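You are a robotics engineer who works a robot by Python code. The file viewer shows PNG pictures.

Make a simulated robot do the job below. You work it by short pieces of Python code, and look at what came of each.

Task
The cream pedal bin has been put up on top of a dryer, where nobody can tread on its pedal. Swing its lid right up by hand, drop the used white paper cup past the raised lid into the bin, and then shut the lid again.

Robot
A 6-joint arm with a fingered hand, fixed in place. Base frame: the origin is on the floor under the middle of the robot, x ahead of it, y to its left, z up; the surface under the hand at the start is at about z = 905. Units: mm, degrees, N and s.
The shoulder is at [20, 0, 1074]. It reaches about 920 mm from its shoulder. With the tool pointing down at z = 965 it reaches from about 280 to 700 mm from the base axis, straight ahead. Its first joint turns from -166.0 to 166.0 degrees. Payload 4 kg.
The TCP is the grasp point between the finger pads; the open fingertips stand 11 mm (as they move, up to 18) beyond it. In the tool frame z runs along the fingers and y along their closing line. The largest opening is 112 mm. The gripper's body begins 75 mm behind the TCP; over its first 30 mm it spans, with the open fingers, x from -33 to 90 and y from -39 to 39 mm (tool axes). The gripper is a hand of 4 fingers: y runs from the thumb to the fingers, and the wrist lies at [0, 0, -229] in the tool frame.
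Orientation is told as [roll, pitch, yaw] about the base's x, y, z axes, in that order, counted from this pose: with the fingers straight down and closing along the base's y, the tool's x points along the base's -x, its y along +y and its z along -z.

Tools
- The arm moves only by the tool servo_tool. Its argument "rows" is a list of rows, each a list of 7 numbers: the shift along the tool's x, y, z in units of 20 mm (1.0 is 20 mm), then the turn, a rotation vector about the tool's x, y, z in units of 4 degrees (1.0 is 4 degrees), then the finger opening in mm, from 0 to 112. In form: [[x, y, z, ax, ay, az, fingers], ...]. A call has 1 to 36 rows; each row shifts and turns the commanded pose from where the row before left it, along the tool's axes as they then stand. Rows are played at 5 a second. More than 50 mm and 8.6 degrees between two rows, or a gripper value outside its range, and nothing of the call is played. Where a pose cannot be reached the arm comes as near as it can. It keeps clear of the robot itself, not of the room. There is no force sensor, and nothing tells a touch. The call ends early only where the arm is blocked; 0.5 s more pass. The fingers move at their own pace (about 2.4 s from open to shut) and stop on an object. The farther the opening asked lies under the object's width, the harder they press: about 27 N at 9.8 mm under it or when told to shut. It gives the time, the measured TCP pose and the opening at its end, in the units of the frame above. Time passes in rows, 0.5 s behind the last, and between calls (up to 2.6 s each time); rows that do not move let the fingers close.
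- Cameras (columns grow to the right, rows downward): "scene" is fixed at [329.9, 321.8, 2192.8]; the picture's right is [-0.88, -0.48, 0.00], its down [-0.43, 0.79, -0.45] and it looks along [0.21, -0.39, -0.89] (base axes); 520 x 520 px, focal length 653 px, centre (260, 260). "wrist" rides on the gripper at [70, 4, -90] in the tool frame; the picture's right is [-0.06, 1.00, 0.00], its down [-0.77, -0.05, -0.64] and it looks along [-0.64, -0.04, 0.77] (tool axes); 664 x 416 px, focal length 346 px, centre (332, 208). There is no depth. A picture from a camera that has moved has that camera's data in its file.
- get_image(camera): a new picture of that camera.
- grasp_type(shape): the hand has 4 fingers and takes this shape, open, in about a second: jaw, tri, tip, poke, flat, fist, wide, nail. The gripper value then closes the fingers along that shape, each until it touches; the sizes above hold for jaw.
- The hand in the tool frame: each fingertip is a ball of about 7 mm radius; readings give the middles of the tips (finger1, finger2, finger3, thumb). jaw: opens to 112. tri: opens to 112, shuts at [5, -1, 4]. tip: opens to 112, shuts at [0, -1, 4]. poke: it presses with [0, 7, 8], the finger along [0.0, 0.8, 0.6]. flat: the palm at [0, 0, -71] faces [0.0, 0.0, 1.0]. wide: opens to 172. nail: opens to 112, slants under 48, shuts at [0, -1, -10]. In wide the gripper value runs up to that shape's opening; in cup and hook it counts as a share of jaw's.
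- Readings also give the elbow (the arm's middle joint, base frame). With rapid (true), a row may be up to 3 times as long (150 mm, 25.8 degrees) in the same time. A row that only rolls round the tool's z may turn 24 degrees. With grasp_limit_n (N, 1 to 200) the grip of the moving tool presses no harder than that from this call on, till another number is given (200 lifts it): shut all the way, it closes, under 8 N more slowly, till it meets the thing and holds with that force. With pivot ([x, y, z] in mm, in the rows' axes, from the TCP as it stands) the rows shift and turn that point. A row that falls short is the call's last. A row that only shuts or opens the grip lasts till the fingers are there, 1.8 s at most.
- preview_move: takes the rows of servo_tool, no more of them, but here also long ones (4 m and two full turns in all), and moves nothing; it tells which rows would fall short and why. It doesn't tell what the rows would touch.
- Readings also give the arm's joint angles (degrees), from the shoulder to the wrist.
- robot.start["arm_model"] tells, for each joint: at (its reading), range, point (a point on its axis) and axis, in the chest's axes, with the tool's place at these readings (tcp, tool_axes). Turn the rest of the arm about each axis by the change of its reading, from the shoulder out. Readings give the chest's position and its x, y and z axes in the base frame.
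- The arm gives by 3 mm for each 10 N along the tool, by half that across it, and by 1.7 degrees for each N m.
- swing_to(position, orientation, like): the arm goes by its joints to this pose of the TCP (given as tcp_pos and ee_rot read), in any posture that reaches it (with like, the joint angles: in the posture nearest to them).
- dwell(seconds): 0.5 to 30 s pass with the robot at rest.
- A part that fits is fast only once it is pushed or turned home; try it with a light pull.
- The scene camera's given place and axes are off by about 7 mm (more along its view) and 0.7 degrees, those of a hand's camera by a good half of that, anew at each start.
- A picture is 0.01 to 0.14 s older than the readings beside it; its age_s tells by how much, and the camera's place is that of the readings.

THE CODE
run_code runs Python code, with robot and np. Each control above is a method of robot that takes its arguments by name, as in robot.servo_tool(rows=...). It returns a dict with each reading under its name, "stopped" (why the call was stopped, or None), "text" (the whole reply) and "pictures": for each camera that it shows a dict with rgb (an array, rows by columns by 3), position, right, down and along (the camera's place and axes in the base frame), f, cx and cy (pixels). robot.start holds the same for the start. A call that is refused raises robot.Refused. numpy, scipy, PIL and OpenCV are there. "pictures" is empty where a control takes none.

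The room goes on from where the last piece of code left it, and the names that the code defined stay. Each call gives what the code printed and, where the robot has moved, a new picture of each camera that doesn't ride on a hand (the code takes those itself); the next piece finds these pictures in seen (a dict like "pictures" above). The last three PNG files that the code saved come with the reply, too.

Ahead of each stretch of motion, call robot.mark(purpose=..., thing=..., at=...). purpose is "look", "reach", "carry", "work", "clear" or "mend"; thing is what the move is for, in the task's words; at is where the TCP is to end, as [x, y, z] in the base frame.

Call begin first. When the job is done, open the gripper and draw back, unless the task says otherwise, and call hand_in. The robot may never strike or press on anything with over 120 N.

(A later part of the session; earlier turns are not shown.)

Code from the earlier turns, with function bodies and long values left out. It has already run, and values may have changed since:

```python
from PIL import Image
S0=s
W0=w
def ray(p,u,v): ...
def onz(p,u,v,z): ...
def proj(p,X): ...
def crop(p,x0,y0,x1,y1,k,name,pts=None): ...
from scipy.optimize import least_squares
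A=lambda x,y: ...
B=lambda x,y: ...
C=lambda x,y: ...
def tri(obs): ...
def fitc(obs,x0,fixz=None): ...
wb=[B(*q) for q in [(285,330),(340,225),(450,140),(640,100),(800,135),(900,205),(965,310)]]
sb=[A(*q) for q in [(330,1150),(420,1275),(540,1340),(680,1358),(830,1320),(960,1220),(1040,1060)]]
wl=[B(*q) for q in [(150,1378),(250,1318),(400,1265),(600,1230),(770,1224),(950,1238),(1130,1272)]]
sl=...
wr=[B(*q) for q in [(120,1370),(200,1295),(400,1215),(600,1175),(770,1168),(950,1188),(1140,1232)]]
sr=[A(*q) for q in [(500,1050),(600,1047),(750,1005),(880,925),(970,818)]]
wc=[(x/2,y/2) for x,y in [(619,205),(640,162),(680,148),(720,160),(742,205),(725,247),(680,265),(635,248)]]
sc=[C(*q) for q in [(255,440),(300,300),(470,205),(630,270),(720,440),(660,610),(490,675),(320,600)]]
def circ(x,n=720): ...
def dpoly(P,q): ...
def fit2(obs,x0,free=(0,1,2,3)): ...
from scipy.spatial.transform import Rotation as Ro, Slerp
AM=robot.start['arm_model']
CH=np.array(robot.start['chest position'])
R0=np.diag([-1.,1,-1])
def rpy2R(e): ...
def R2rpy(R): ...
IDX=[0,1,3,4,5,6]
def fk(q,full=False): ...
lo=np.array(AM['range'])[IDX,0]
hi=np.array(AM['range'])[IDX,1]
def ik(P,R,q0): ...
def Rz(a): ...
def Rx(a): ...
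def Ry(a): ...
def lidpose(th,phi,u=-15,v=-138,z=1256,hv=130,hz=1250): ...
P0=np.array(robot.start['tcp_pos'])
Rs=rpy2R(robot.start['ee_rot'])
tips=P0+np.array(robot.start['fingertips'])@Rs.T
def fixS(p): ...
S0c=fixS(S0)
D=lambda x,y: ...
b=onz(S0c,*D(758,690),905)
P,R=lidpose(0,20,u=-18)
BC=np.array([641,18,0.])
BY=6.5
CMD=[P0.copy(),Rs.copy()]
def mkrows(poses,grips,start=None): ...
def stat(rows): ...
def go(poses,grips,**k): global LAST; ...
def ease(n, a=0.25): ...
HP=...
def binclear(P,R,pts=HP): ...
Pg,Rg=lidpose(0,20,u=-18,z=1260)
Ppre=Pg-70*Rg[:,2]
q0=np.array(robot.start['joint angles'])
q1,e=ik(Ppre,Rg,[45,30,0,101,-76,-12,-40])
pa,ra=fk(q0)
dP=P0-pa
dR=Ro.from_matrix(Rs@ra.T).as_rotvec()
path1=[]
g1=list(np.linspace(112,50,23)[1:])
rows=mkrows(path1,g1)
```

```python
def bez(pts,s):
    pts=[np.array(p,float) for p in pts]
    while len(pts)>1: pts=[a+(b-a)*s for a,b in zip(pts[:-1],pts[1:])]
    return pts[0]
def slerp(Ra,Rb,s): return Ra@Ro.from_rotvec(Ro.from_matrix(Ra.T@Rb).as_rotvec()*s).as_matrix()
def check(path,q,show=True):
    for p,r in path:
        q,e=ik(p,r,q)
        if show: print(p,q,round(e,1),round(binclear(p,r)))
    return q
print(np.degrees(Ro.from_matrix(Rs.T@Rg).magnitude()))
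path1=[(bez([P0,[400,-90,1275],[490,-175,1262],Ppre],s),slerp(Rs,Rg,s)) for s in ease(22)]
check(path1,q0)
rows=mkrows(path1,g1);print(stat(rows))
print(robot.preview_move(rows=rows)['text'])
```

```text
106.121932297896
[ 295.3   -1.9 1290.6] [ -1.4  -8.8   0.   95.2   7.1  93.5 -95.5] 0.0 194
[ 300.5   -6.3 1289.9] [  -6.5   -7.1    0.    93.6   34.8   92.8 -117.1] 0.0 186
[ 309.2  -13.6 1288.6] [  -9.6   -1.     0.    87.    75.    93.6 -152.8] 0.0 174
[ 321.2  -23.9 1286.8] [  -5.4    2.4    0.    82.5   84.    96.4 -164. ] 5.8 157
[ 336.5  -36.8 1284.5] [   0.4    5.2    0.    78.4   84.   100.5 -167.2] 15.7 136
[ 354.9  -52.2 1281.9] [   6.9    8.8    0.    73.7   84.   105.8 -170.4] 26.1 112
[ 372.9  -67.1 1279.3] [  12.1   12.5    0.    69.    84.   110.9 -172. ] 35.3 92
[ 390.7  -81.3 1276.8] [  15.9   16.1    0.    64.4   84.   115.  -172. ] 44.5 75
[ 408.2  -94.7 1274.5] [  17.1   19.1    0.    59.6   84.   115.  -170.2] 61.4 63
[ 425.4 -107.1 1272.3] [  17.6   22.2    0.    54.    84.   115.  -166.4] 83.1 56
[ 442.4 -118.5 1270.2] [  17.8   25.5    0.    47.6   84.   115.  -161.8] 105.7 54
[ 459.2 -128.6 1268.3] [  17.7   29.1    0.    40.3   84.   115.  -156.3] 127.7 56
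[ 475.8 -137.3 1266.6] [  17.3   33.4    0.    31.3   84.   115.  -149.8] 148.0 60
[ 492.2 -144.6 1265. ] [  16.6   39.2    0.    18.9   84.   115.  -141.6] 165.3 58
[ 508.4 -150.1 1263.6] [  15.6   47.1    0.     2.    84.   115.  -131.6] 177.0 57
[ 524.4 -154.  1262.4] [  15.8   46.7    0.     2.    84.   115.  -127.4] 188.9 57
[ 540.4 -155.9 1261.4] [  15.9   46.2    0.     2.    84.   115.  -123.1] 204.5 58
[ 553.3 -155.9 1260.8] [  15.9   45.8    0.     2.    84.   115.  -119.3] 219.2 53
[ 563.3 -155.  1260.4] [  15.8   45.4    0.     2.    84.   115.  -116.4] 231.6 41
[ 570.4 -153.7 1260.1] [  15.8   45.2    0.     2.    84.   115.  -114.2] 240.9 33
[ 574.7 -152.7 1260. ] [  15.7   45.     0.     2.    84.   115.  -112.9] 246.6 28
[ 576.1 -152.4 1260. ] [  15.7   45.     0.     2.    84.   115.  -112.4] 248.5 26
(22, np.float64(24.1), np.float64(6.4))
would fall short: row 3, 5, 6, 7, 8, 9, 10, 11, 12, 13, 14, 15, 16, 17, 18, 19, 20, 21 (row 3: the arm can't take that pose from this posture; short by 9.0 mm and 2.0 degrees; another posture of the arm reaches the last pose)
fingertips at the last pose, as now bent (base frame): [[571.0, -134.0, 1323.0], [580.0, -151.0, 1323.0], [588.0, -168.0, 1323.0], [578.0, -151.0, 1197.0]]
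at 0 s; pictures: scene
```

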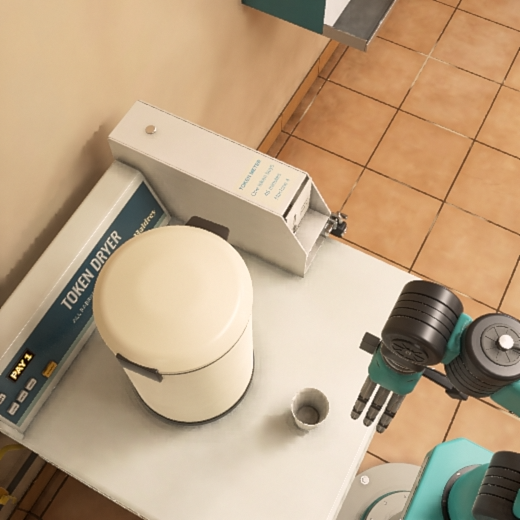

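```python
from scipy.optimize import minimize
def jplan(qa,qb,clear,n=16,w_rot=150,init=None):
    ss=np.linspace(0,1,n+1)
    def mk(x):
        c1=qa+(qb-qa)/3;c2=qa+(qb-qa)*2/3;c1=c1.copy();c2=c2.copy();c1[IDX]+=x[:6];c2[IDX]+=x[6:]
        return [qa,c1,c2,qb]
    def res(x):
        c=mk(x);Q=np.array([bez(c,s) for s in ss]);F=[fk(q) for q in Q];r=[]
        for (p,a),(p2,b) in zip(F[:-1],F[1:]):
            r+=list(p2-p)+list(Ro.from_matrix(a.T@b).as_rotvec()*w_rot)
        r+=list((np.diff(Q,axis=0)*1.5).ravel())
        r+=[3*max(0,clear(p,a,s)) for (p,a),s in zip(F,ss)]
        r+=list(10*np.maximum(0,Q[1:-1,IDX]-(hi-5)).ravel())+list(10*np.maximum(0,(lo+5)-Q[1:-1,IDX]).ravel())
        return r
    o=least_squares(res,np.zeros(12) if init is None else init,max_nfev=30);return mk(o.x)
def jpath(c,n,Pa,Ra,Pb=None,Rb=None,a=.25):
    # resample by arc length, blend out the model's offset at the ends
    ss=np.linspace(0,1,201);F=[fk(bez(c,s)) for s in ss]
    L=np.r_[0,np.cumsum([np.hypot(np.linalg.norm(p2-p),Ro.from_matrix(r.T@r2).magnitude()*300) for (p,r),(p2,r2) in zip(F[:-1],F[1:])])]
    pa,ra=F[0];dP=Pa-pa;dR=Ro.from_matrix(Ra@ra.T).as_rotvec();out=[]
    for e in ease(n,a):
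        s=np.interp(e*L[-1],L,ss);p,r=fk(bez(c,s))
        out.append((p+dP*(1-e),Ro.from_rotvec(dR*(1-e)).as_matrix()@r))
    if Pb is not None: out[-1]=(Pb,Rb)
    return out
c=jplan(q0,q1,lambda p,r,s:(55 if s<.85 else 20)-binclear(p,r))
path1=jpath(c,22,P0,Rs,Ppre,Rg)
check(path1,q0)
rows=mkrows(path1,g1);print(stat(rows))
print(robot.preview_move(rows=rows)['text'])
```

```text
[ 295.    -1.7 1290.8] [  0.4  -9.1   0.   95.4  -0.8  93.2 -89.4] 0.0 194
[ 299.4   -5.6 1290.7] [  1.8  -9.4   0.   95.7  -3.2  91.6 -87.7] 0.0 187
[ 307.   -11.5 1290.5] [  3.6  -9.9   0.   96.3  -4.8  88.7 -86.5] 0.0 176
[ 318.1  -18.8 1290.4] [  7.8 -10.3   0.   97.  -12.9  84.5 -80.7] 0.0 160
[ 332.9  -26.9 1290.3] [ 12.3 -10.5   0.   97.9 -19.8  79.  -75.6] 0.0 140
[ 351.5  -35.2 1290.2] [ 17.9 -10.2   0.   98.9 -27.9  72.1 -69.6] 0.0 115
[ 370.2  -42.7 1289.9] [ 23.3  -9.2   0.   99.6 -35.2  65.2 -64.3] 0.0 93
[ 388.5  -50.1 1289.4] [ 28.2  -7.7   0.  100.2 -41.7  58.5 -59.5] 0.0 74
[ 406.4  -58.1 1288.9] [ 32.7  -5.7   0.  100.7 -47.2  52.  -55.5] 0.0 61
[ 423.6  -66.8 1288.4] [ 36.5  -3.3   0.  101.  -52.   45.7 -52.1] 0.0 54
[ 440.4  -76.4 1288.1] [ 39.8  -0.6   0.  101.3 -56.2  39.5 -49.2] 0.0 55
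[ 456.6  -86.7 1287.7] [ 42.5   2.4   0.  101.5 -59.7  33.5 -46.8] 0.0 58
[ 472.6  -97.4 1287.2] [ 44.7   5.5   0.  101.7 -62.9  27.5 -44.9] 0.0 54
[ 488.4 -108.4 1286.3] [ 46.3   8.9   0.  101.8 -65.7  21.5 -43.4] 0.0 55
[ 504.2 -119.3 1284.7] [ 47.4  12.5   0.  101.9 -68.1  15.5 -42.2] 0.0 57
[ 520.2 -129.6 1282. ] [ 48.   16.2   0.  102.1 -70.4   9.3 -41.4] 0.0 54
[ 536.7 -138.8 1277.7] [ 48.   20.1   0.  102.2 -72.5   3.1 -40.8] 0.0 52
[ 550.5 -145.2 1272.8] [ 47.6  23.3   0.  102.3 -74.   -2.1 -40.6] 0.0 46
[ 561.5 -149.1 1267.9] [ 47.   25.9   0.  102.5 -75.2  -6.3 -40.5] 0.0 37
[ 569.6 -151.2 1263.8] [ 46.4  27.8   0.  102.6 -76.   -9.3 -40.5] 0.0 31
[ 574.5 -152.1 1261. ] [ 46.   28.9   0.  102.6 -76.5 -11.1 -40.6] 0.0 27
[ 576.1 -152.4 1260. ] [ 45.8  29.3   0.  102.6 -76.7 -11.7 -40.6] 0.0 26
(22, np.float64(20.4), np.float64(6.9))
every row is in reach
fingertips at the last pose, as now bent (base frame): [[571.0, -133.0, 1322.0], [580.0, -150.0, 1323.0], [588.0, -167.0, 1323.0], [578.0, -151.0, 1196.0]]
at 0 s; pictures: scene
```

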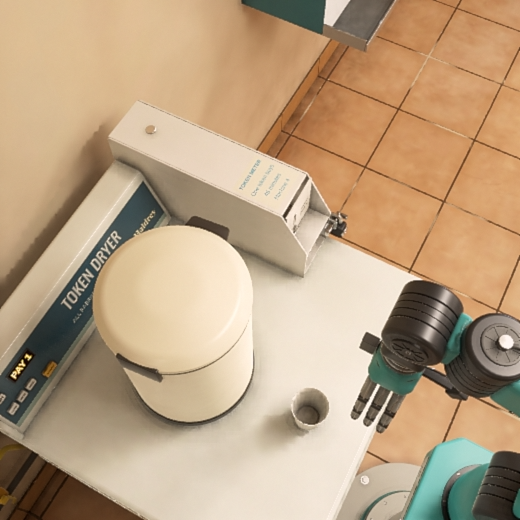

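```python
robot.mark(purpose="reach",thing="lid of the pedal bin",at=[float(x) for x in Ppre])
r=robot.grasp_type(shape='tip');print(r['text'])
r=go(path1,g1)
def shot():
    return robot.get_image(camera='wrist')['pictures']['wrist'],fixS(robot.get_image(camera='scene')['pictures']['scene'])
W1,S1=shot()
Image.fromarray(W1['rgb']).resize((1328,832),Image.LANCZOS).save('w.png')
crop(S1,120,120,420,380,4,'a.png')
```

```text
time_s: 0.9
tcp_pos: [293.5, -0.4, 1290.9]
ee_rot: [0.0, 0.1, 0.0]
finger_gap: 111.8
shape: tip
fingertips: [[18.7, 85.3, -9.0], [0.3, 61.7, 5.4], [-18.6, 84.6, -9.4], [0.5, -64.1, 3.1]]
joint angles: [0.1, -9.3, 0.0, 95.7, 0.0, 93.6, -90.1]
elbow: [-6.6, -2.1, 1464.5]
chest position: [-0.7, -0.5, 1073.5]
chest axes: [[1.0, 0.0, 0.0], [0.0, 1.0, 0.0], [0.0, 0.0, 1.0]]
time_s: 5.8
tcp_pos: [576.3, -152.5, 1260.8]
ee_rot: [90.1, 0.0, -63.6]
finger_gap: 46.2
shape: tip
fingertips: [[19.2, 83.1, -7.4], [0.2, 27.7, 4.1], [-18.3, 82.9, -8.1], [-0.2, -32.6, 3.1]]
joint angles: [46.0, 29.2, 0.0, 102.9, -76.8, -11.8, -40.8]
elbow: [174.1, -162.6, 1395.4]
joints allow a turn about the tool's z of: [210.0, -130.0]
chest position: [-0.7, -0.5, 1073.5]
chest axes: [[1.0, 0.0, 0.0], [0.0, 1.0, 0.0], [0.0, 0.0, 1.0]]
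err [ 0.2 -0.1  0.8] [ 0.  -0.1 -0.1] stopped None
at 6 s; pictures: scene, w.png, a.png
```

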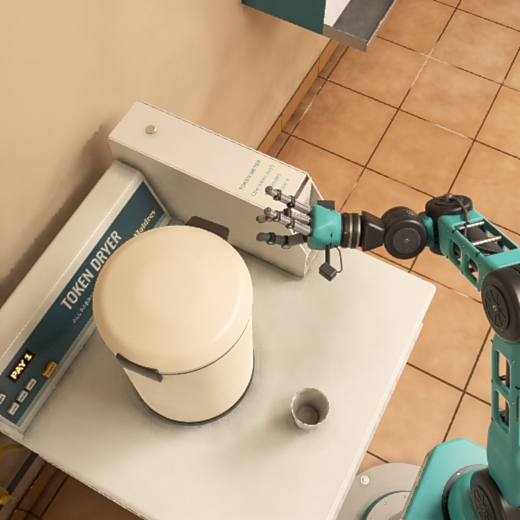

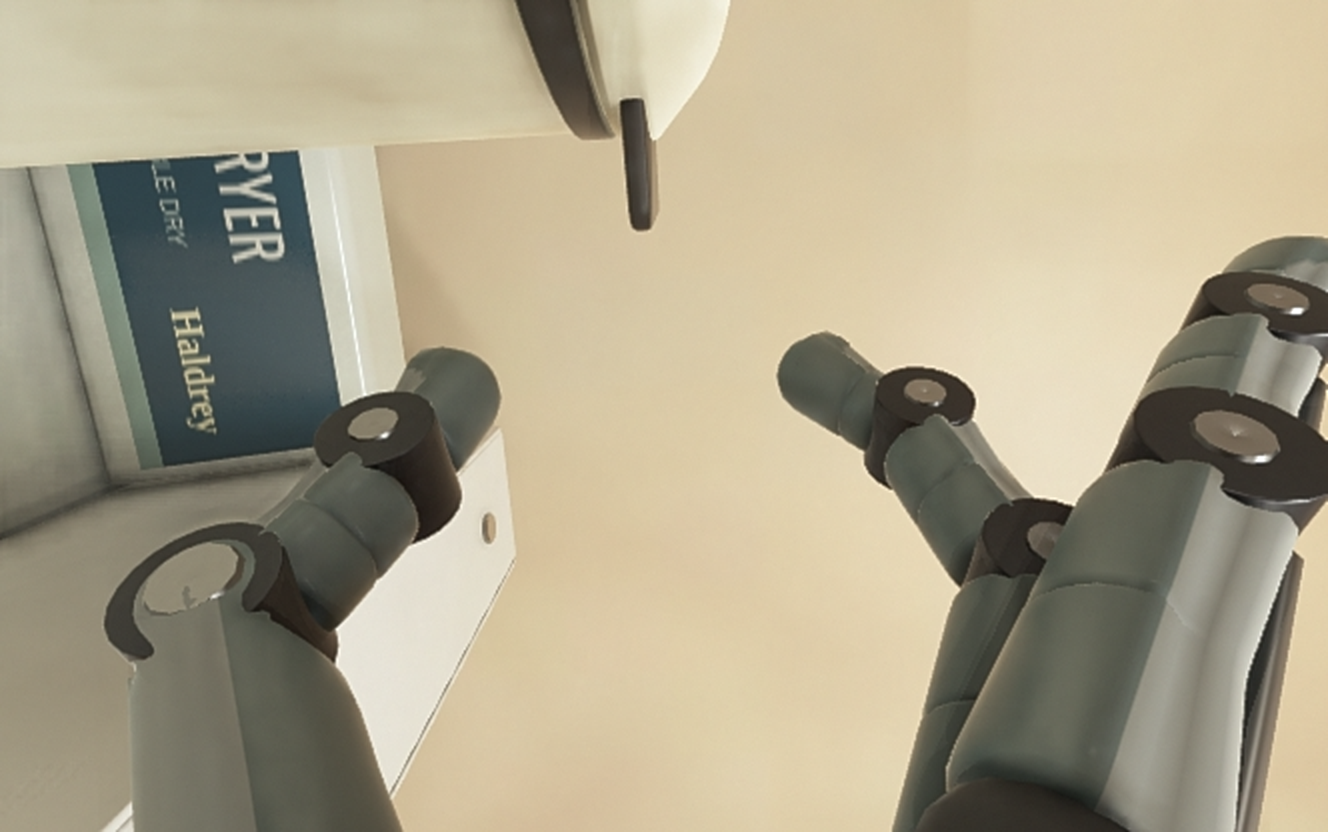

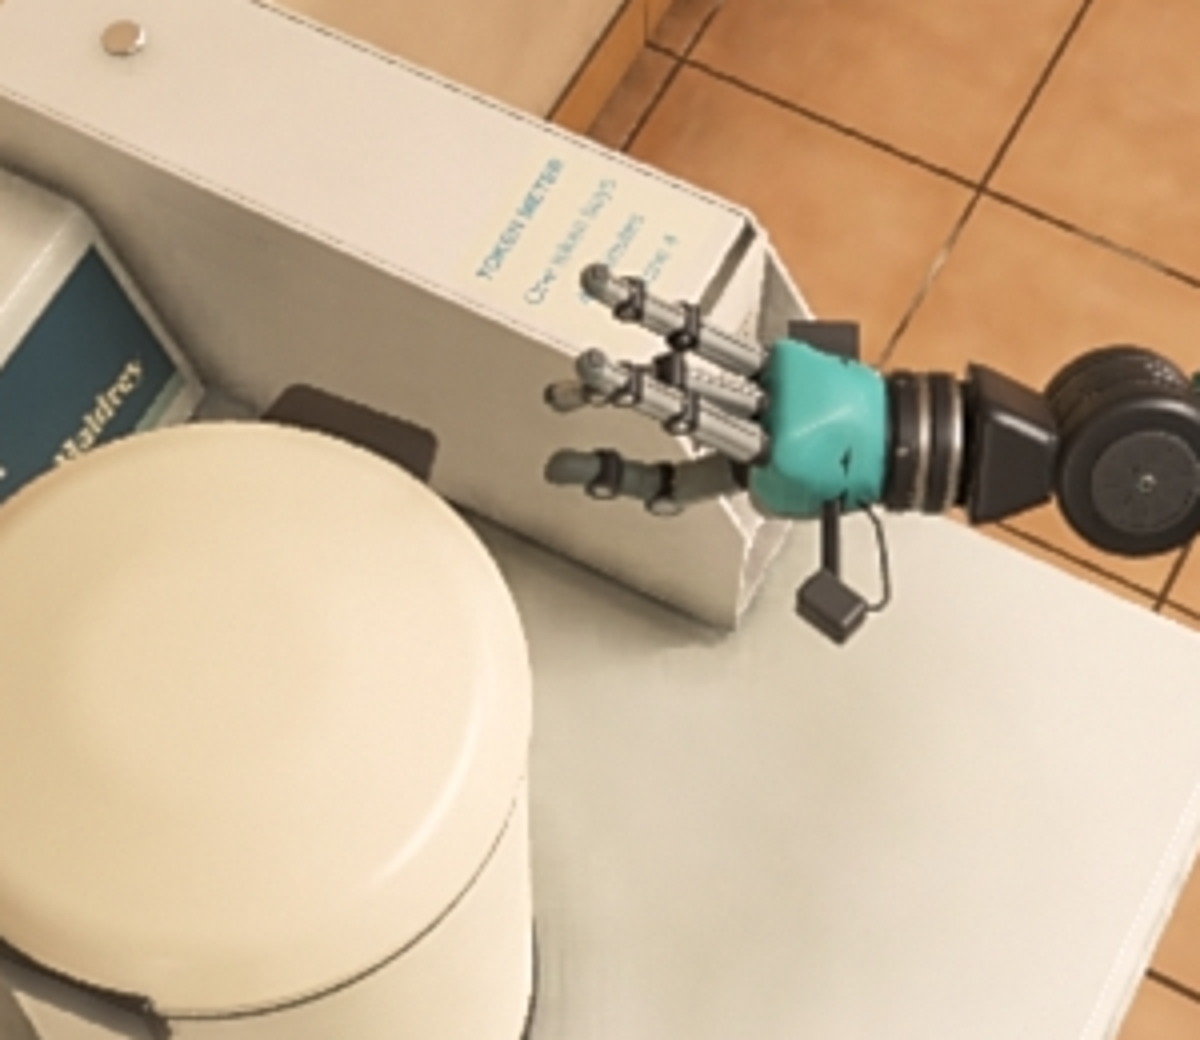

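```python
def tipsw(r):
    return np.array(r['tcp_pos'])+np.array(r['fingertips'])@rpy2R(r['ee_rot']).T
r1=LAST;T1=tipsw(r1);print(T1,proj(W1,T1),proj(S1,T1))
print({k:v for k,v in W1.items() if k!='rgb'})
crop(W1,250,0,400,130,8,'b.png')
crop(W1,180,140,460,240,5,'c.png',proj(W1,T1))
crop(S1,175,170,305,260,10,'a.png',proj(S1,T1))
```

```text
[[ 561.  -138.7 1343.9]
 [ 579.8 -150.5 1288.5]
 [ 577.1 -172.6 1343.7]
 [ 579.2 -151.3 1228.2]] [[639.7 140.5]
 [418.5 183.1]
 [584.4 240.2]
 [242.  194.7]] [[266.3 211.9]
 [258.9 219.5]
 [267.5 191.1]
 [259.2 237.5]]
{'position': array([ 463.5, -129.8, 1263.5]), 'right': array([ 0. , -0.1,  1. ]), 'down': array([-0.2, -1. , -0. ]), 'along': array([ 1. , -0.2, -0. ]), 'f': 345.9, 'cx': 332.0, 'cy': 208.0, 'age_s': 0.021}
at 6 s; pictures: b.png, c.png, a.png
```

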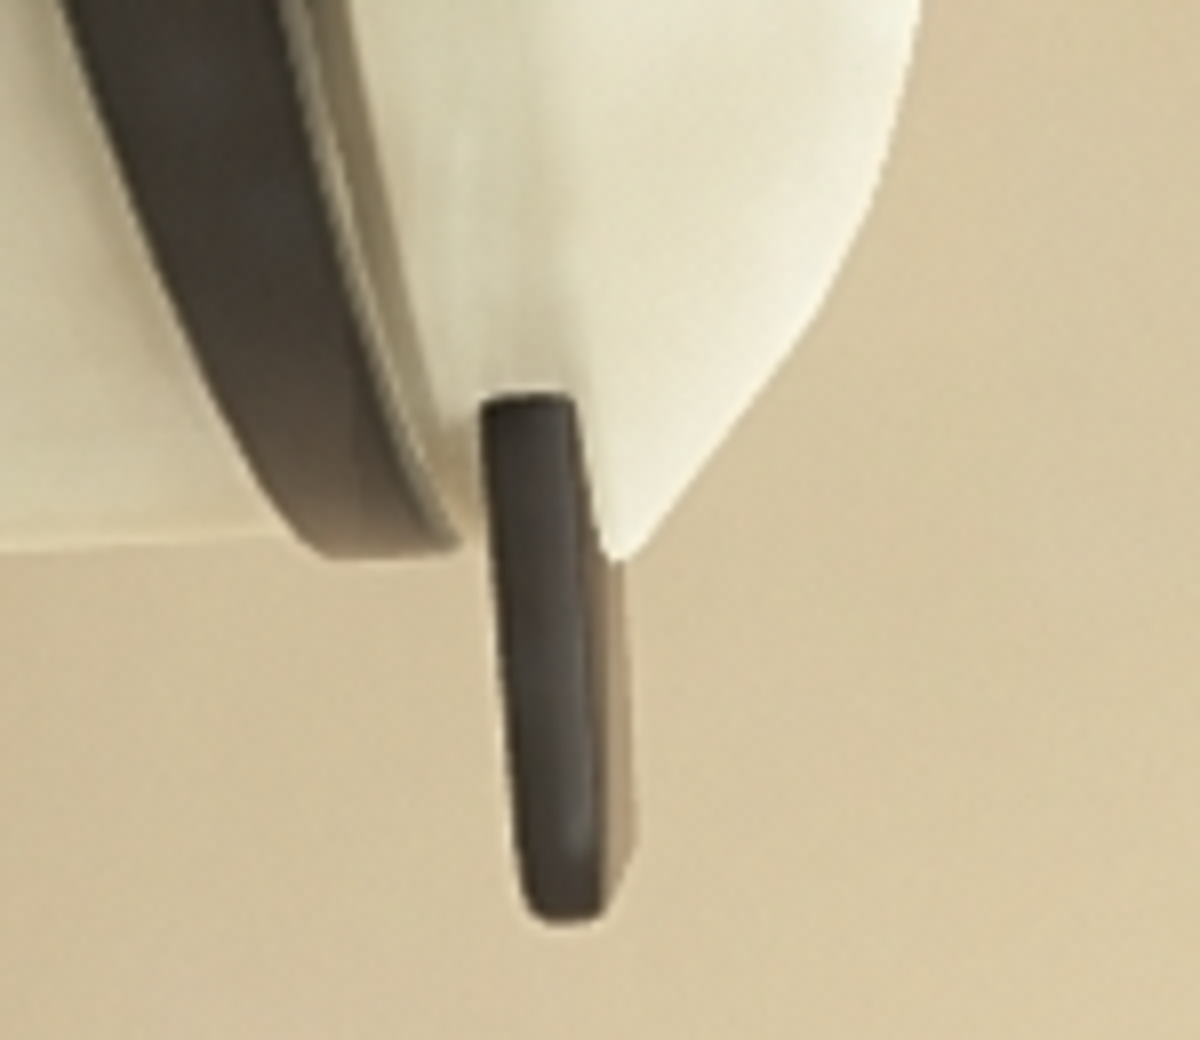

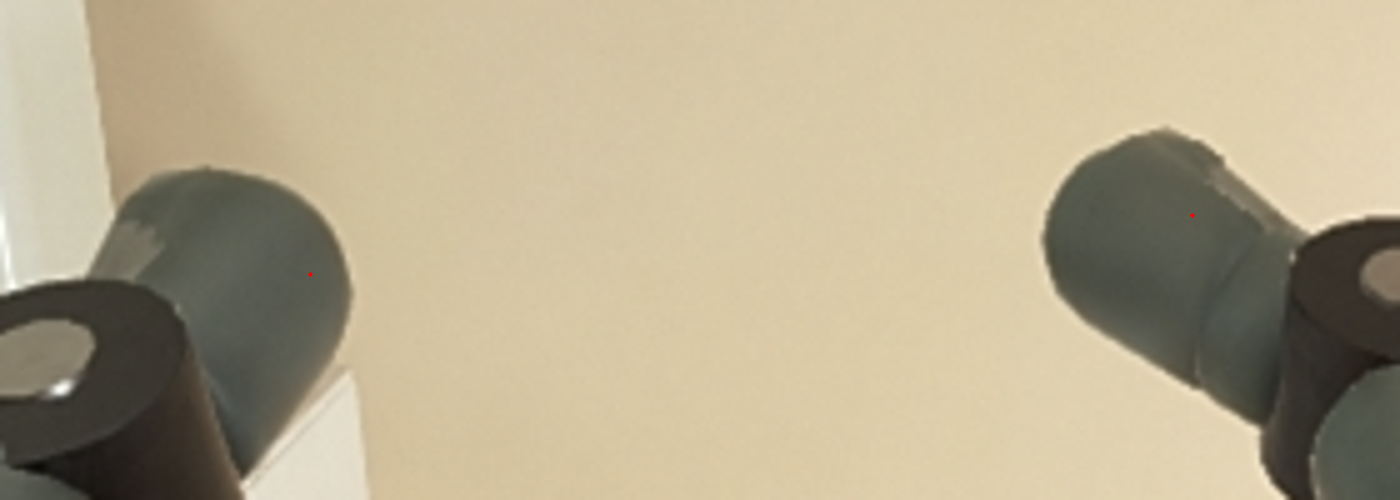

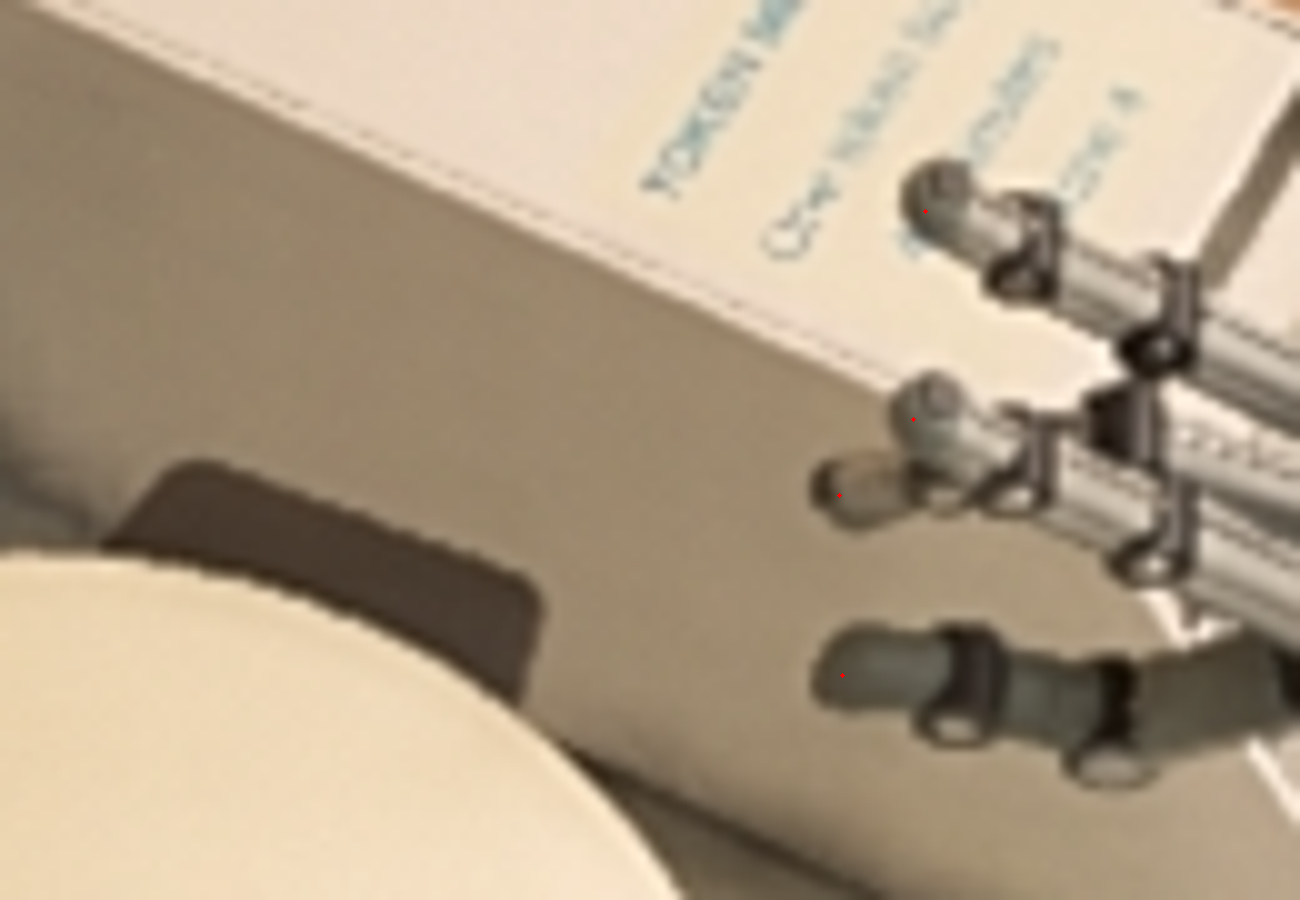

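```python
def fixW(p):
    p=dict(p);p['position']=p['position']+3.0*p['right'];p['cx']=332-1.5;p['cy']=208+.7;return p
def fixS(p):
    p=dict(p);p['cx']=260-4.0;p['cy']=260+3.7;return p
W1c=fixW(W1);W0c=fixW(W0);S0c=fixS(S0);S1=fixS(S1)
E=lambda x,y:(250+x/8,y/8); F_=lambda x,y:(175+x/10,170+y/10)
print('near corner top',tri([(W1c,E(605,925)),(S1,F_(550,580))]))
print('far corner top',tri([(W1c,E(640,850)),(S1,F_(190,450))]))
for q in [(520,900),(600,900),(482,400),(572,397),(325,558),(460,548),(620,560)]:
    d=ray(W1c,*E(*q));print(q,[W1c['position']+d*(x-W1c['position'][0])/d[0] for x in (622,655)])
print('lid',fit2([(W0c,wl),(S0c,sl[:6])],[648,22,125,1250]))
print('ring',fit2([(W0c,wr),(S0c,sr),(W1c,[E(*q) for q in [(60,0),(130,180),(220,410),(280,515),(322,556)]])],[640,20,125,1245]))
print('cup',fit2([(W0c,wc),(S0c,sc)],[392,3,36,990]))
crop(S1,105,340,185,400,14,'a.png')
```

```text
near corner top (array([ 622.3, -125.9, 1260.6]), [array([0.5, 0.8]), array([-0.1,  0.3])])
far corner top (array([ 686.7, -118.6, 1261.1]), [array([0.3, 0.6]), array([-0.1,  0.3])])
(520, 900) [array([ 622. , -123.9, 1255.8]), array([ 655. , -122.6, 1253.5])]
(600, 900) [array([ 622. , -124.2, 1260.2]), array([ 655. , -123. , 1258.9])]
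(482, 400) [array([ 622. ,  -98.2, 1255.5]), array([ 655. ,  -91.6, 1253.2])]
(572, 397) [array([ 622. ,  -98.4, 1260.3]), array([ 655. ,  -91.8, 1259. ])]
(325, 558) [array([ 622. , -105.6, 1246.5]), array([ 655. , -100.5, 1242.3])]
(460, 548) [array([ 622. , -105.5, 1253.8]), array([ 655. , -100.4, 1251.1])]
(620, 560) [array([ 622. , -106.6, 1262.3]), array([ 655. , -101.8, 1261.5])]
lid (array([ 638.2,   22.6,  122.8, 1256.7]), array([0.1, 0.5, 0.2, 0.6, 0.2, 0.5, 0.2, 0.2, 0. , 0.1, 0.3, 0.1, 0. ]))
ring (array([ 646.9,   21.8,  124.4, 1242.7]), array([0.8, 2.2, 2.9, 1.8, 1.8, 3.1, 2.5, 0.4, 1. , 1.9, 3. , 3.3, 3.5, 1.8, 0.9, 0.4, 1.9]))
cup (array([ 386.9,    7. ,   35.4, 1000.4]), array([0.4, 0. , 0.4, 0.1, 0.1, 0. , 0.6, 0. , 0.1, 0.2, 1. , 0.1, 0.2, 0.4, 0. , 0.1]))
at 6 s; pictures: a.png
```

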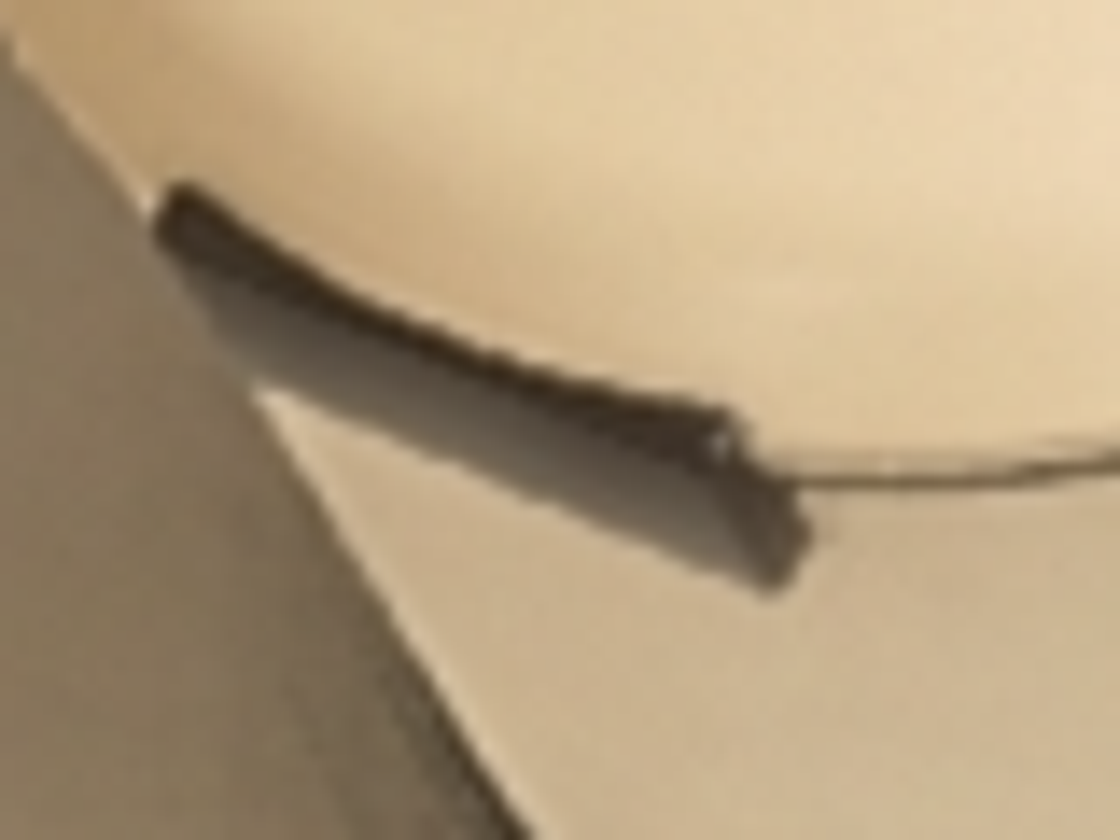

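```python
G=lambda x,y:(105+x/14,340+y/14)
BC=np.array([638.4,22.2,0.]);BY=6.4
def tob(X): return Rz(-BY)@(X-BC)
for z in (1255,1260,1265): print(z,[tob(onz(S1,*G(*q),z)) for q in [(150,230),(725,470),(185,180),(730,410)]])
def LP(th,**k):
    a=dict(phi=20,u=-15.3,v=-136.5,z=1259.3,hv=126,hz=1254);a.update(k);return lidpose(th,**a)
Pg,Rg=LP(0);print(Pg,R2rpy(Rg))
Pa,Ra=CMD
path=[(Pa+(Pg-Pa)*s,slerp(Ra,Rg,s)) for s in ease(7,.35)]
robot.mark(purpose="reach",thing="lid of the pedal bin",at=[float(x) for x in Pg])
r2=go(path,[46,42,38,34,30,26,26])
W2,S2=shot();W2=fixW(W2)
Image.fromarray(W2['rgb']).resize((1328,832),Image.LANCZOS).save('w.png')
crop(S2,160,160,300,270,9,'a.png',proj(S2,tipsw(r2)))
```

```text
1255 [array([  40.4,  119.6, 1255. ]), array([ -28.3,  120.3, 1255. ]), array([  39.6,  113.2, 1255. ]), array([ -25.9,  114.2, 1255. ])]
1260 [array([  38.8,  120.7, 1260. ]), array([ -29.6,  121.4, 1260. ]), array([  37.9,  114.4, 1260. ]), array([ -27.2,  115.3, 1260. ])]
1265 [array([  37.1,  121.9, 1265. ]), array([ -30.9,  122.5, 1265. ]), array([  36.2,  115.5, 1265. ]), array([ -28.5,  116.5, 1265. ])]
[ 638.4 -115.2 1259.3] [ 90.    0.  -63.6]
time_s: 7.7
tcp_pos: [637.7, -116.6, 1258.8]
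ee_rot: [90.0, 0.0, -63.6]
finger_gap: 23.4
shape: tip
fingertips: [[19.5, 84.4, -9.8], [0.0, 17.3, 4.5], [-19.2, 84.4, -10.5], [-0.2, -18.8, 2.8]]
joint angles: [36.6, 32.0, 0.0, 95.3, -68.0, -16.0, -34.3]
elbow: [208.9, -140.8, 1383.5]
joints allow a turn about the tool's z of: [200.0, -130.0]
chest position: [-0.7, -0.5, 1073.5]
chest axes: [[1.0, 0.0, 0.0], [0.0, 1.0, 0.0], [0.0, 0.0, 1.0]]
err [-0.7 -1.4 -0.5] [0. 0. 0.] stopped None
at 8 s; pictures: scene, w.png, a.png
```

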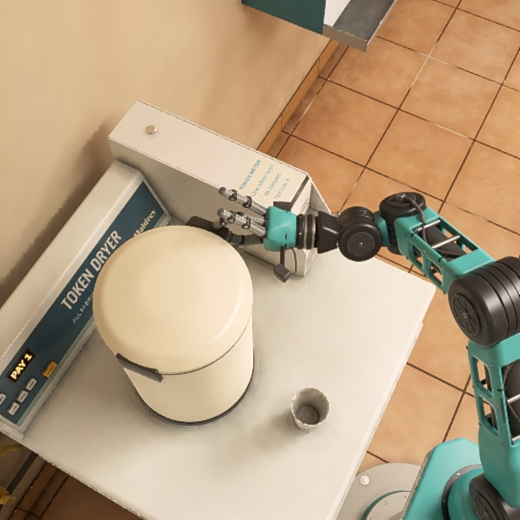

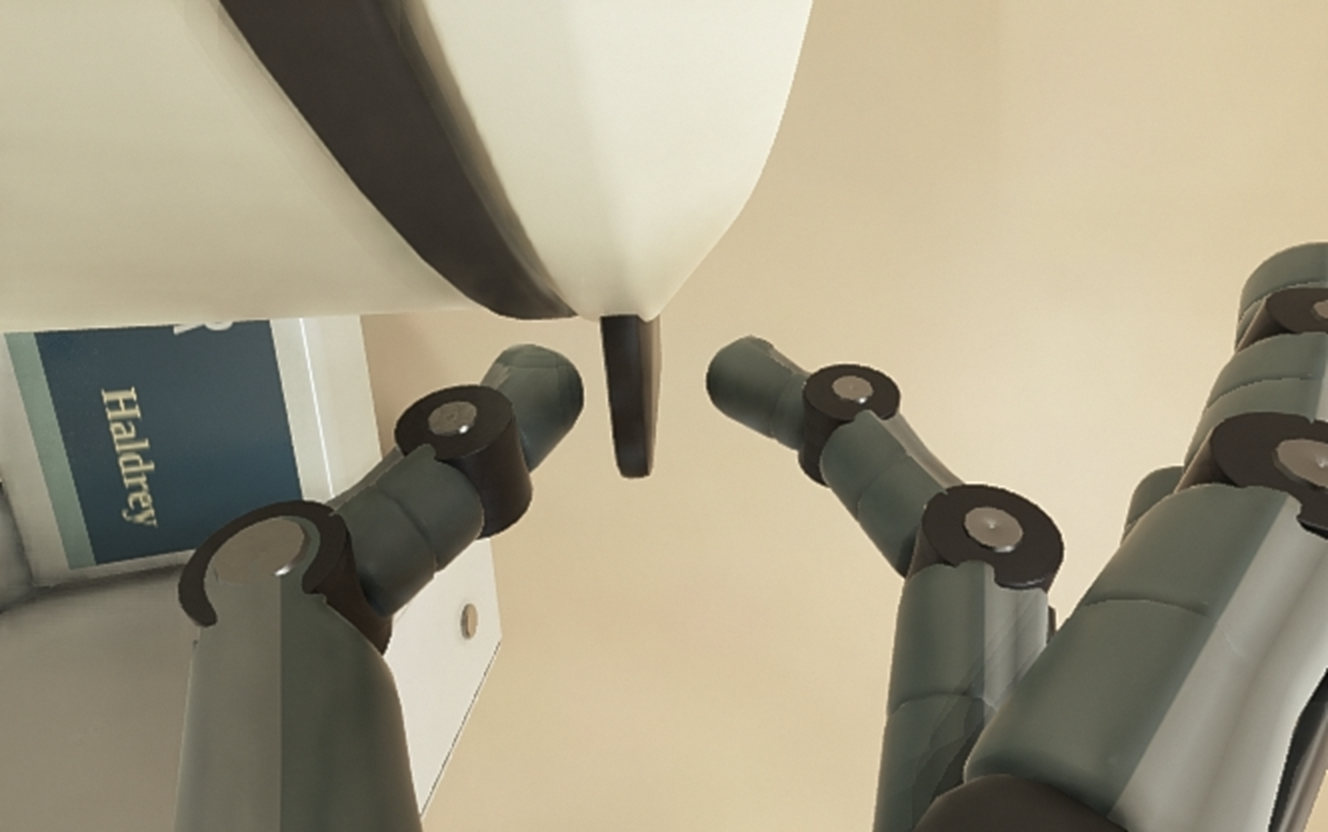

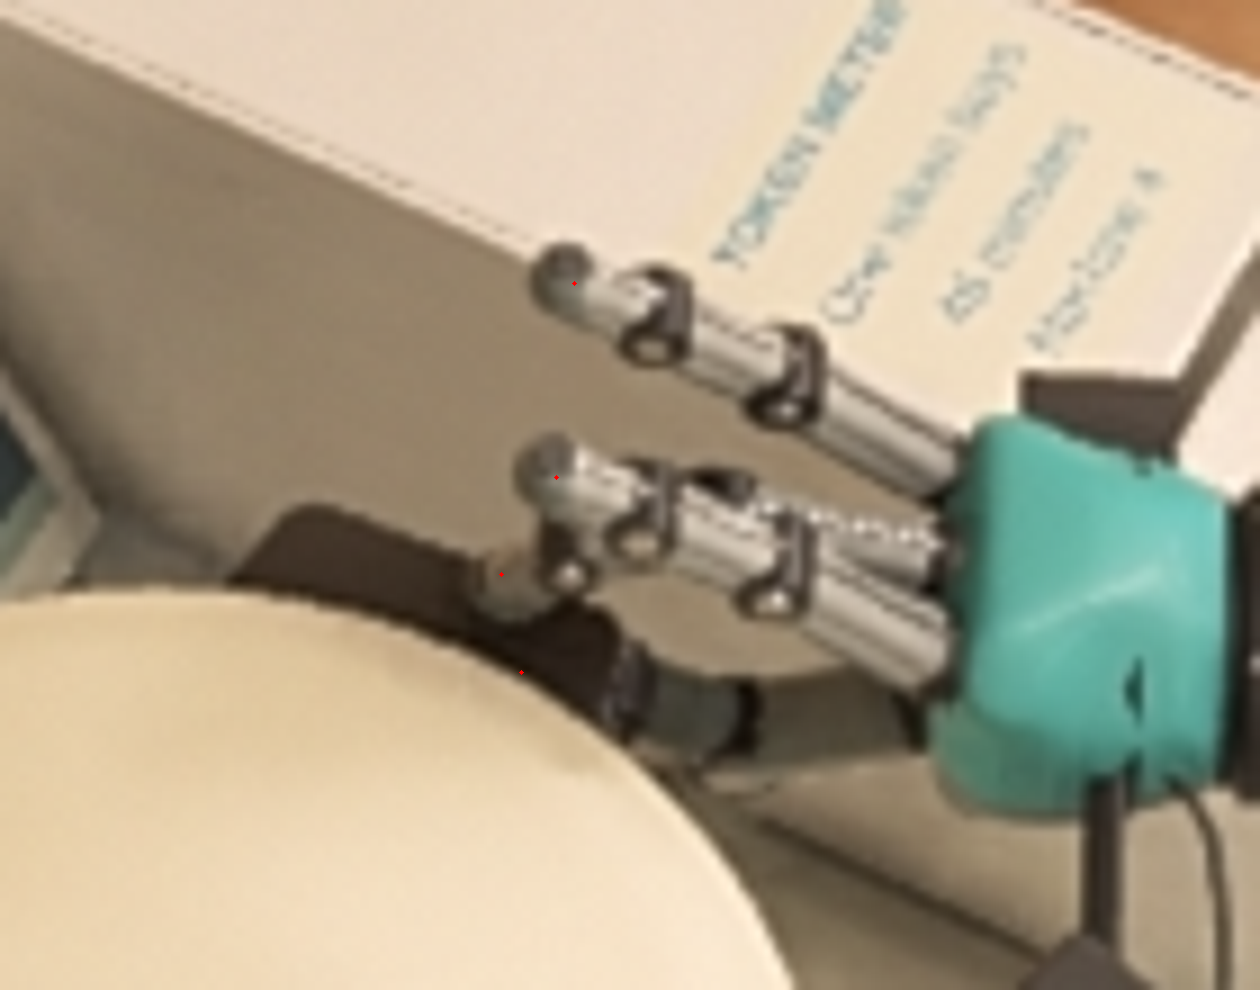

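```python
def LP(th,**k):
    a=dict(phi=20,u=-15.3,v=-136.5,z=1259.3,hv=120,hz=1253);a.update(k);return lidpose(th,**a)
robot.mark(purpose="work",thing="lid of the pedal bin",at=[float(x) for x in LP(50)[0]])
path=[LP(0)]*2+[LP(50*s) for s in ease(14,.3)]
r3=go(path,8,grasp_limit_n=5)
W3,S3=shot();W3=fixW(W3)
Image.fromarray(W3['rgb']).resize((1328,832),Image.LANCZOS).save('w.png')
crop(S3,40,160,340,440,4,'a.png',proj(S3,tipsw(r3)))
```

```text
time_s: 12.0
tcp_pos: [626.6, -19.4, 1454.4]
ee_rot: [68.4, -46.0, -54.4]
finger_gap: 6.4
shape: tip
fingertips: [[18.9, 80.9, -7.7], [0.0, 9.2, 5.1], [-19.3, 82.7, -7.5], [-0.6, -12.3, 3.4]]
joint angles: [20.6, 14.0, 0.0, 69.1, -41.7, 20.0, -43.3]
elbow: [142.4, -44.9, 1441.0]
joints allow a turn about the tool's z of: [210.0, -120.0]
chest position: [-0.7, -0.5, 1073.5]
chest axes: [[1.0, 0.0, 0.0], [0.0, 1.0, 0.0], [0.0, 0.0, 1.0]]
err [-1.1 -0.1  0.9] [ 0.3 -0.3  0.1] stopped None
at 12 s; pictures: scene, w.png, a.png
```

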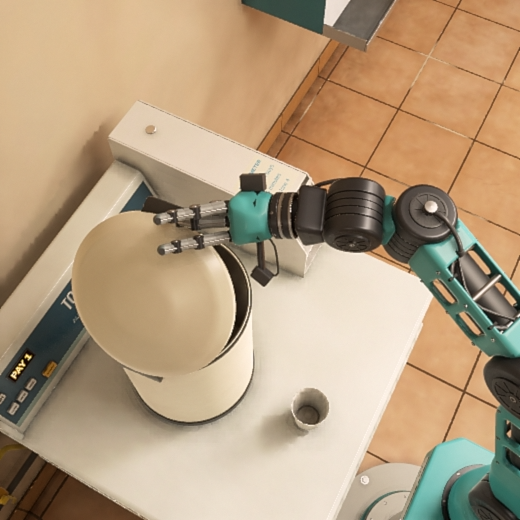

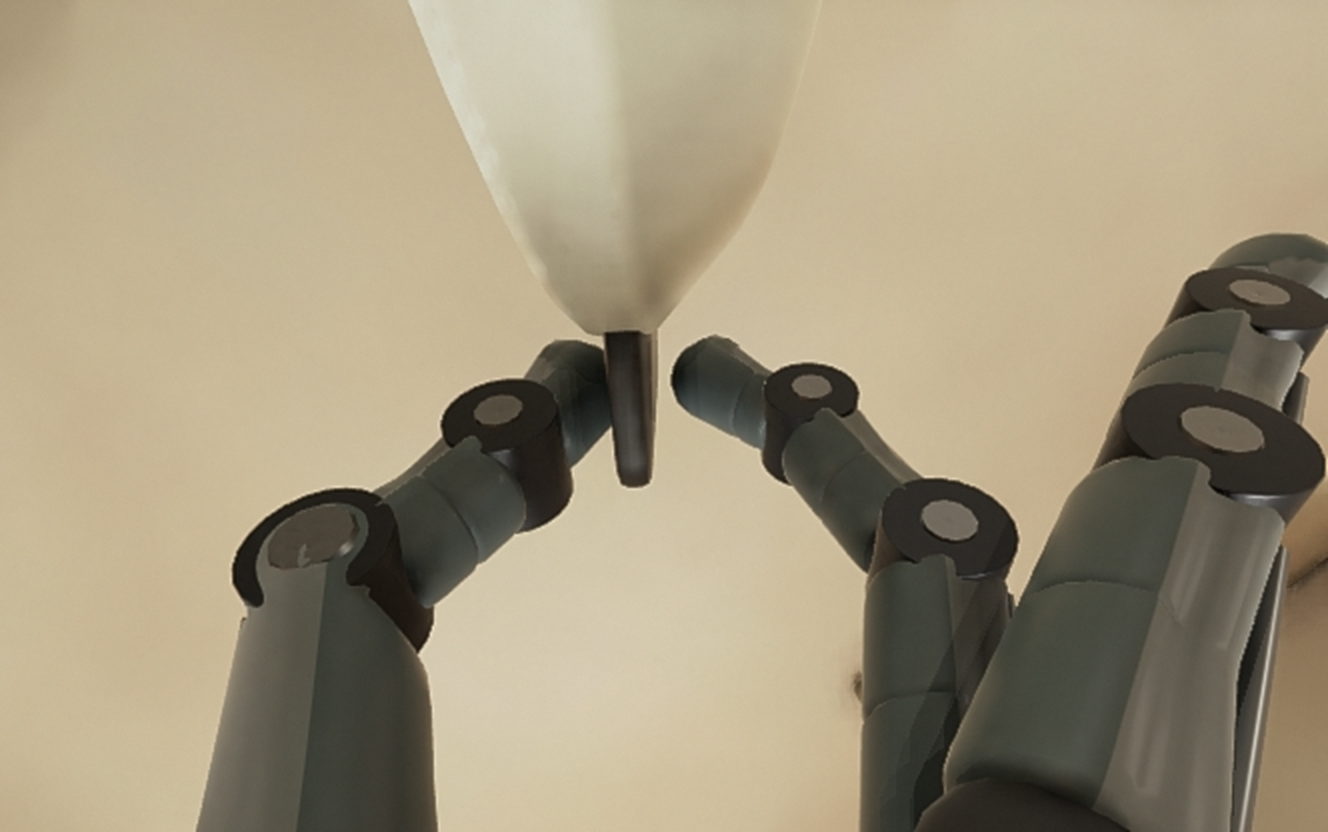

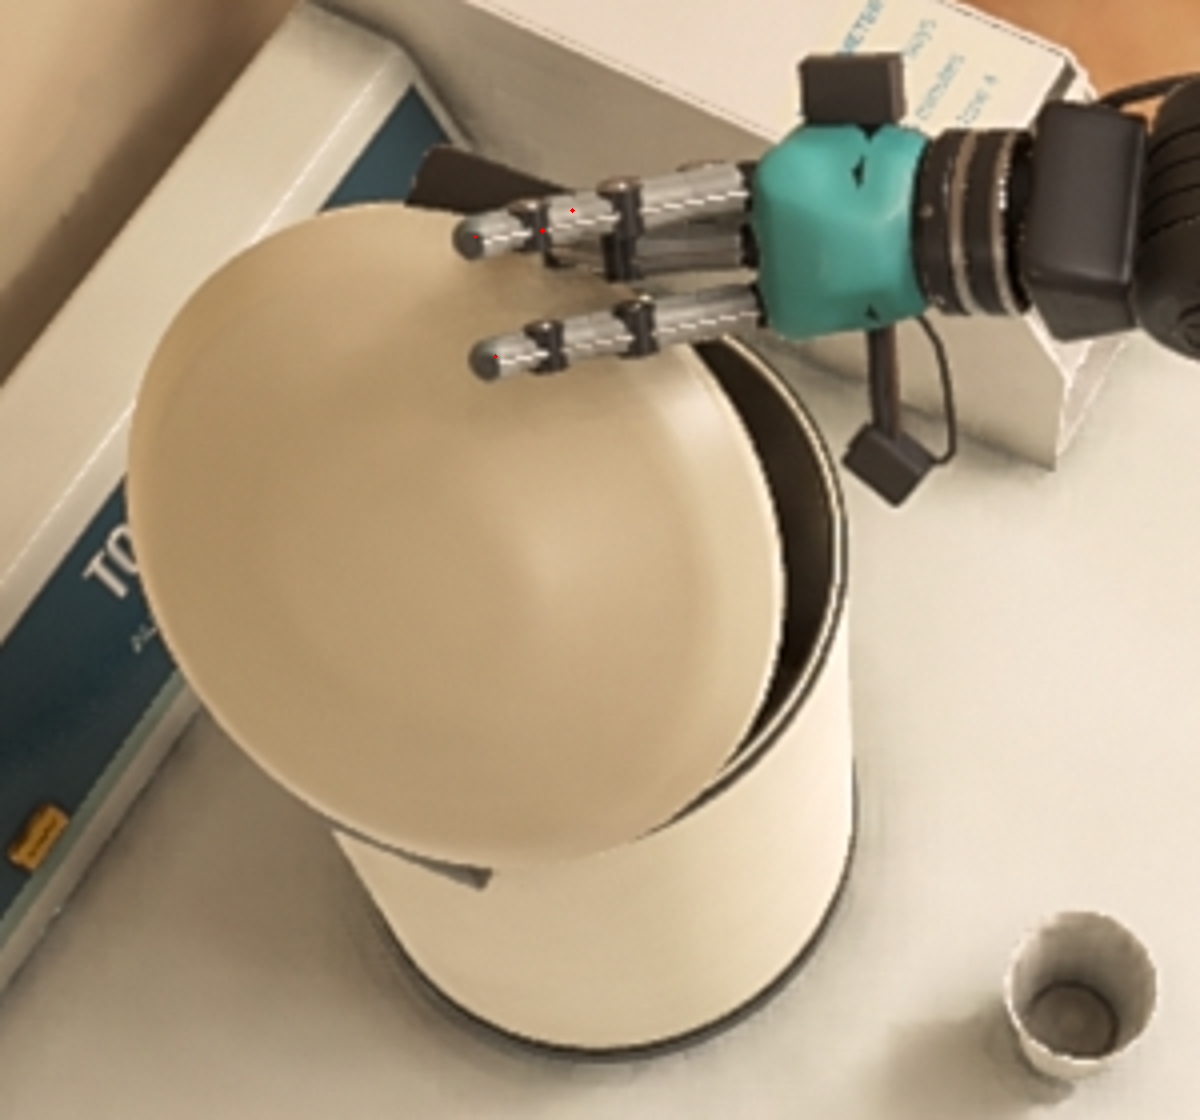

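```python
def LP2(th,b=1,**k): return LP(th,hv=120+2*b,hz=1253+1.5*b,**k)
robot.mark(purpose="work",thing="lid of the pedal bin",at=[float(x) for x in LP2(88)[0]])
path=[LP2(50+38*s,min(1,2*s)) for s in ease(12,.3)]
print(robot.preview_move(rows=mkrows(path,[8]*12))['text'].split('\n')[0])
r4=go(path,8)
W4,S4=shot();W4=fixW(W4)
Image.fromarray(W4['rgb']).resize((1328,832),Image.LANCZOS).save('w.png')
crop(S4,20,190,320,470,4,'a.png',proj(S4,tipsw(r4)))
```

```text
every row is in reach
time_s: 14.9
tcp_pos: [609.2, 137.4, 1513.5]
ee_rot: [5.9, -70.2, 1.1]
finger_gap: 6.7
shape: tip
fingertips: [[18.9, 80.9, -7.7], [0.0, 9.2, 5.1], [-19.3, 82.7, -7.5], [-0.6, -12.3, 3.4]]
joint angles: [-19.3, 13.6, 0.0, 54.1, 15.1, 41.4, -93.9]
elbow: [140.0, 42.2, 1441.8]
joints allow a turn about the tool's z of: [260.0, -70.0]
chest position: [-0.7, -0.5, 1073.5]
chest axes: [[1.0, 0.0, 0.0], [0.0, 1.0, 0.0], [0.0, 0.0, 1.0]]
err [-0.9 -0.1  0.5] [ 0.  -0.3  0.2] stopped None
at 15 s; pictures: scene, w.png, a.png
```

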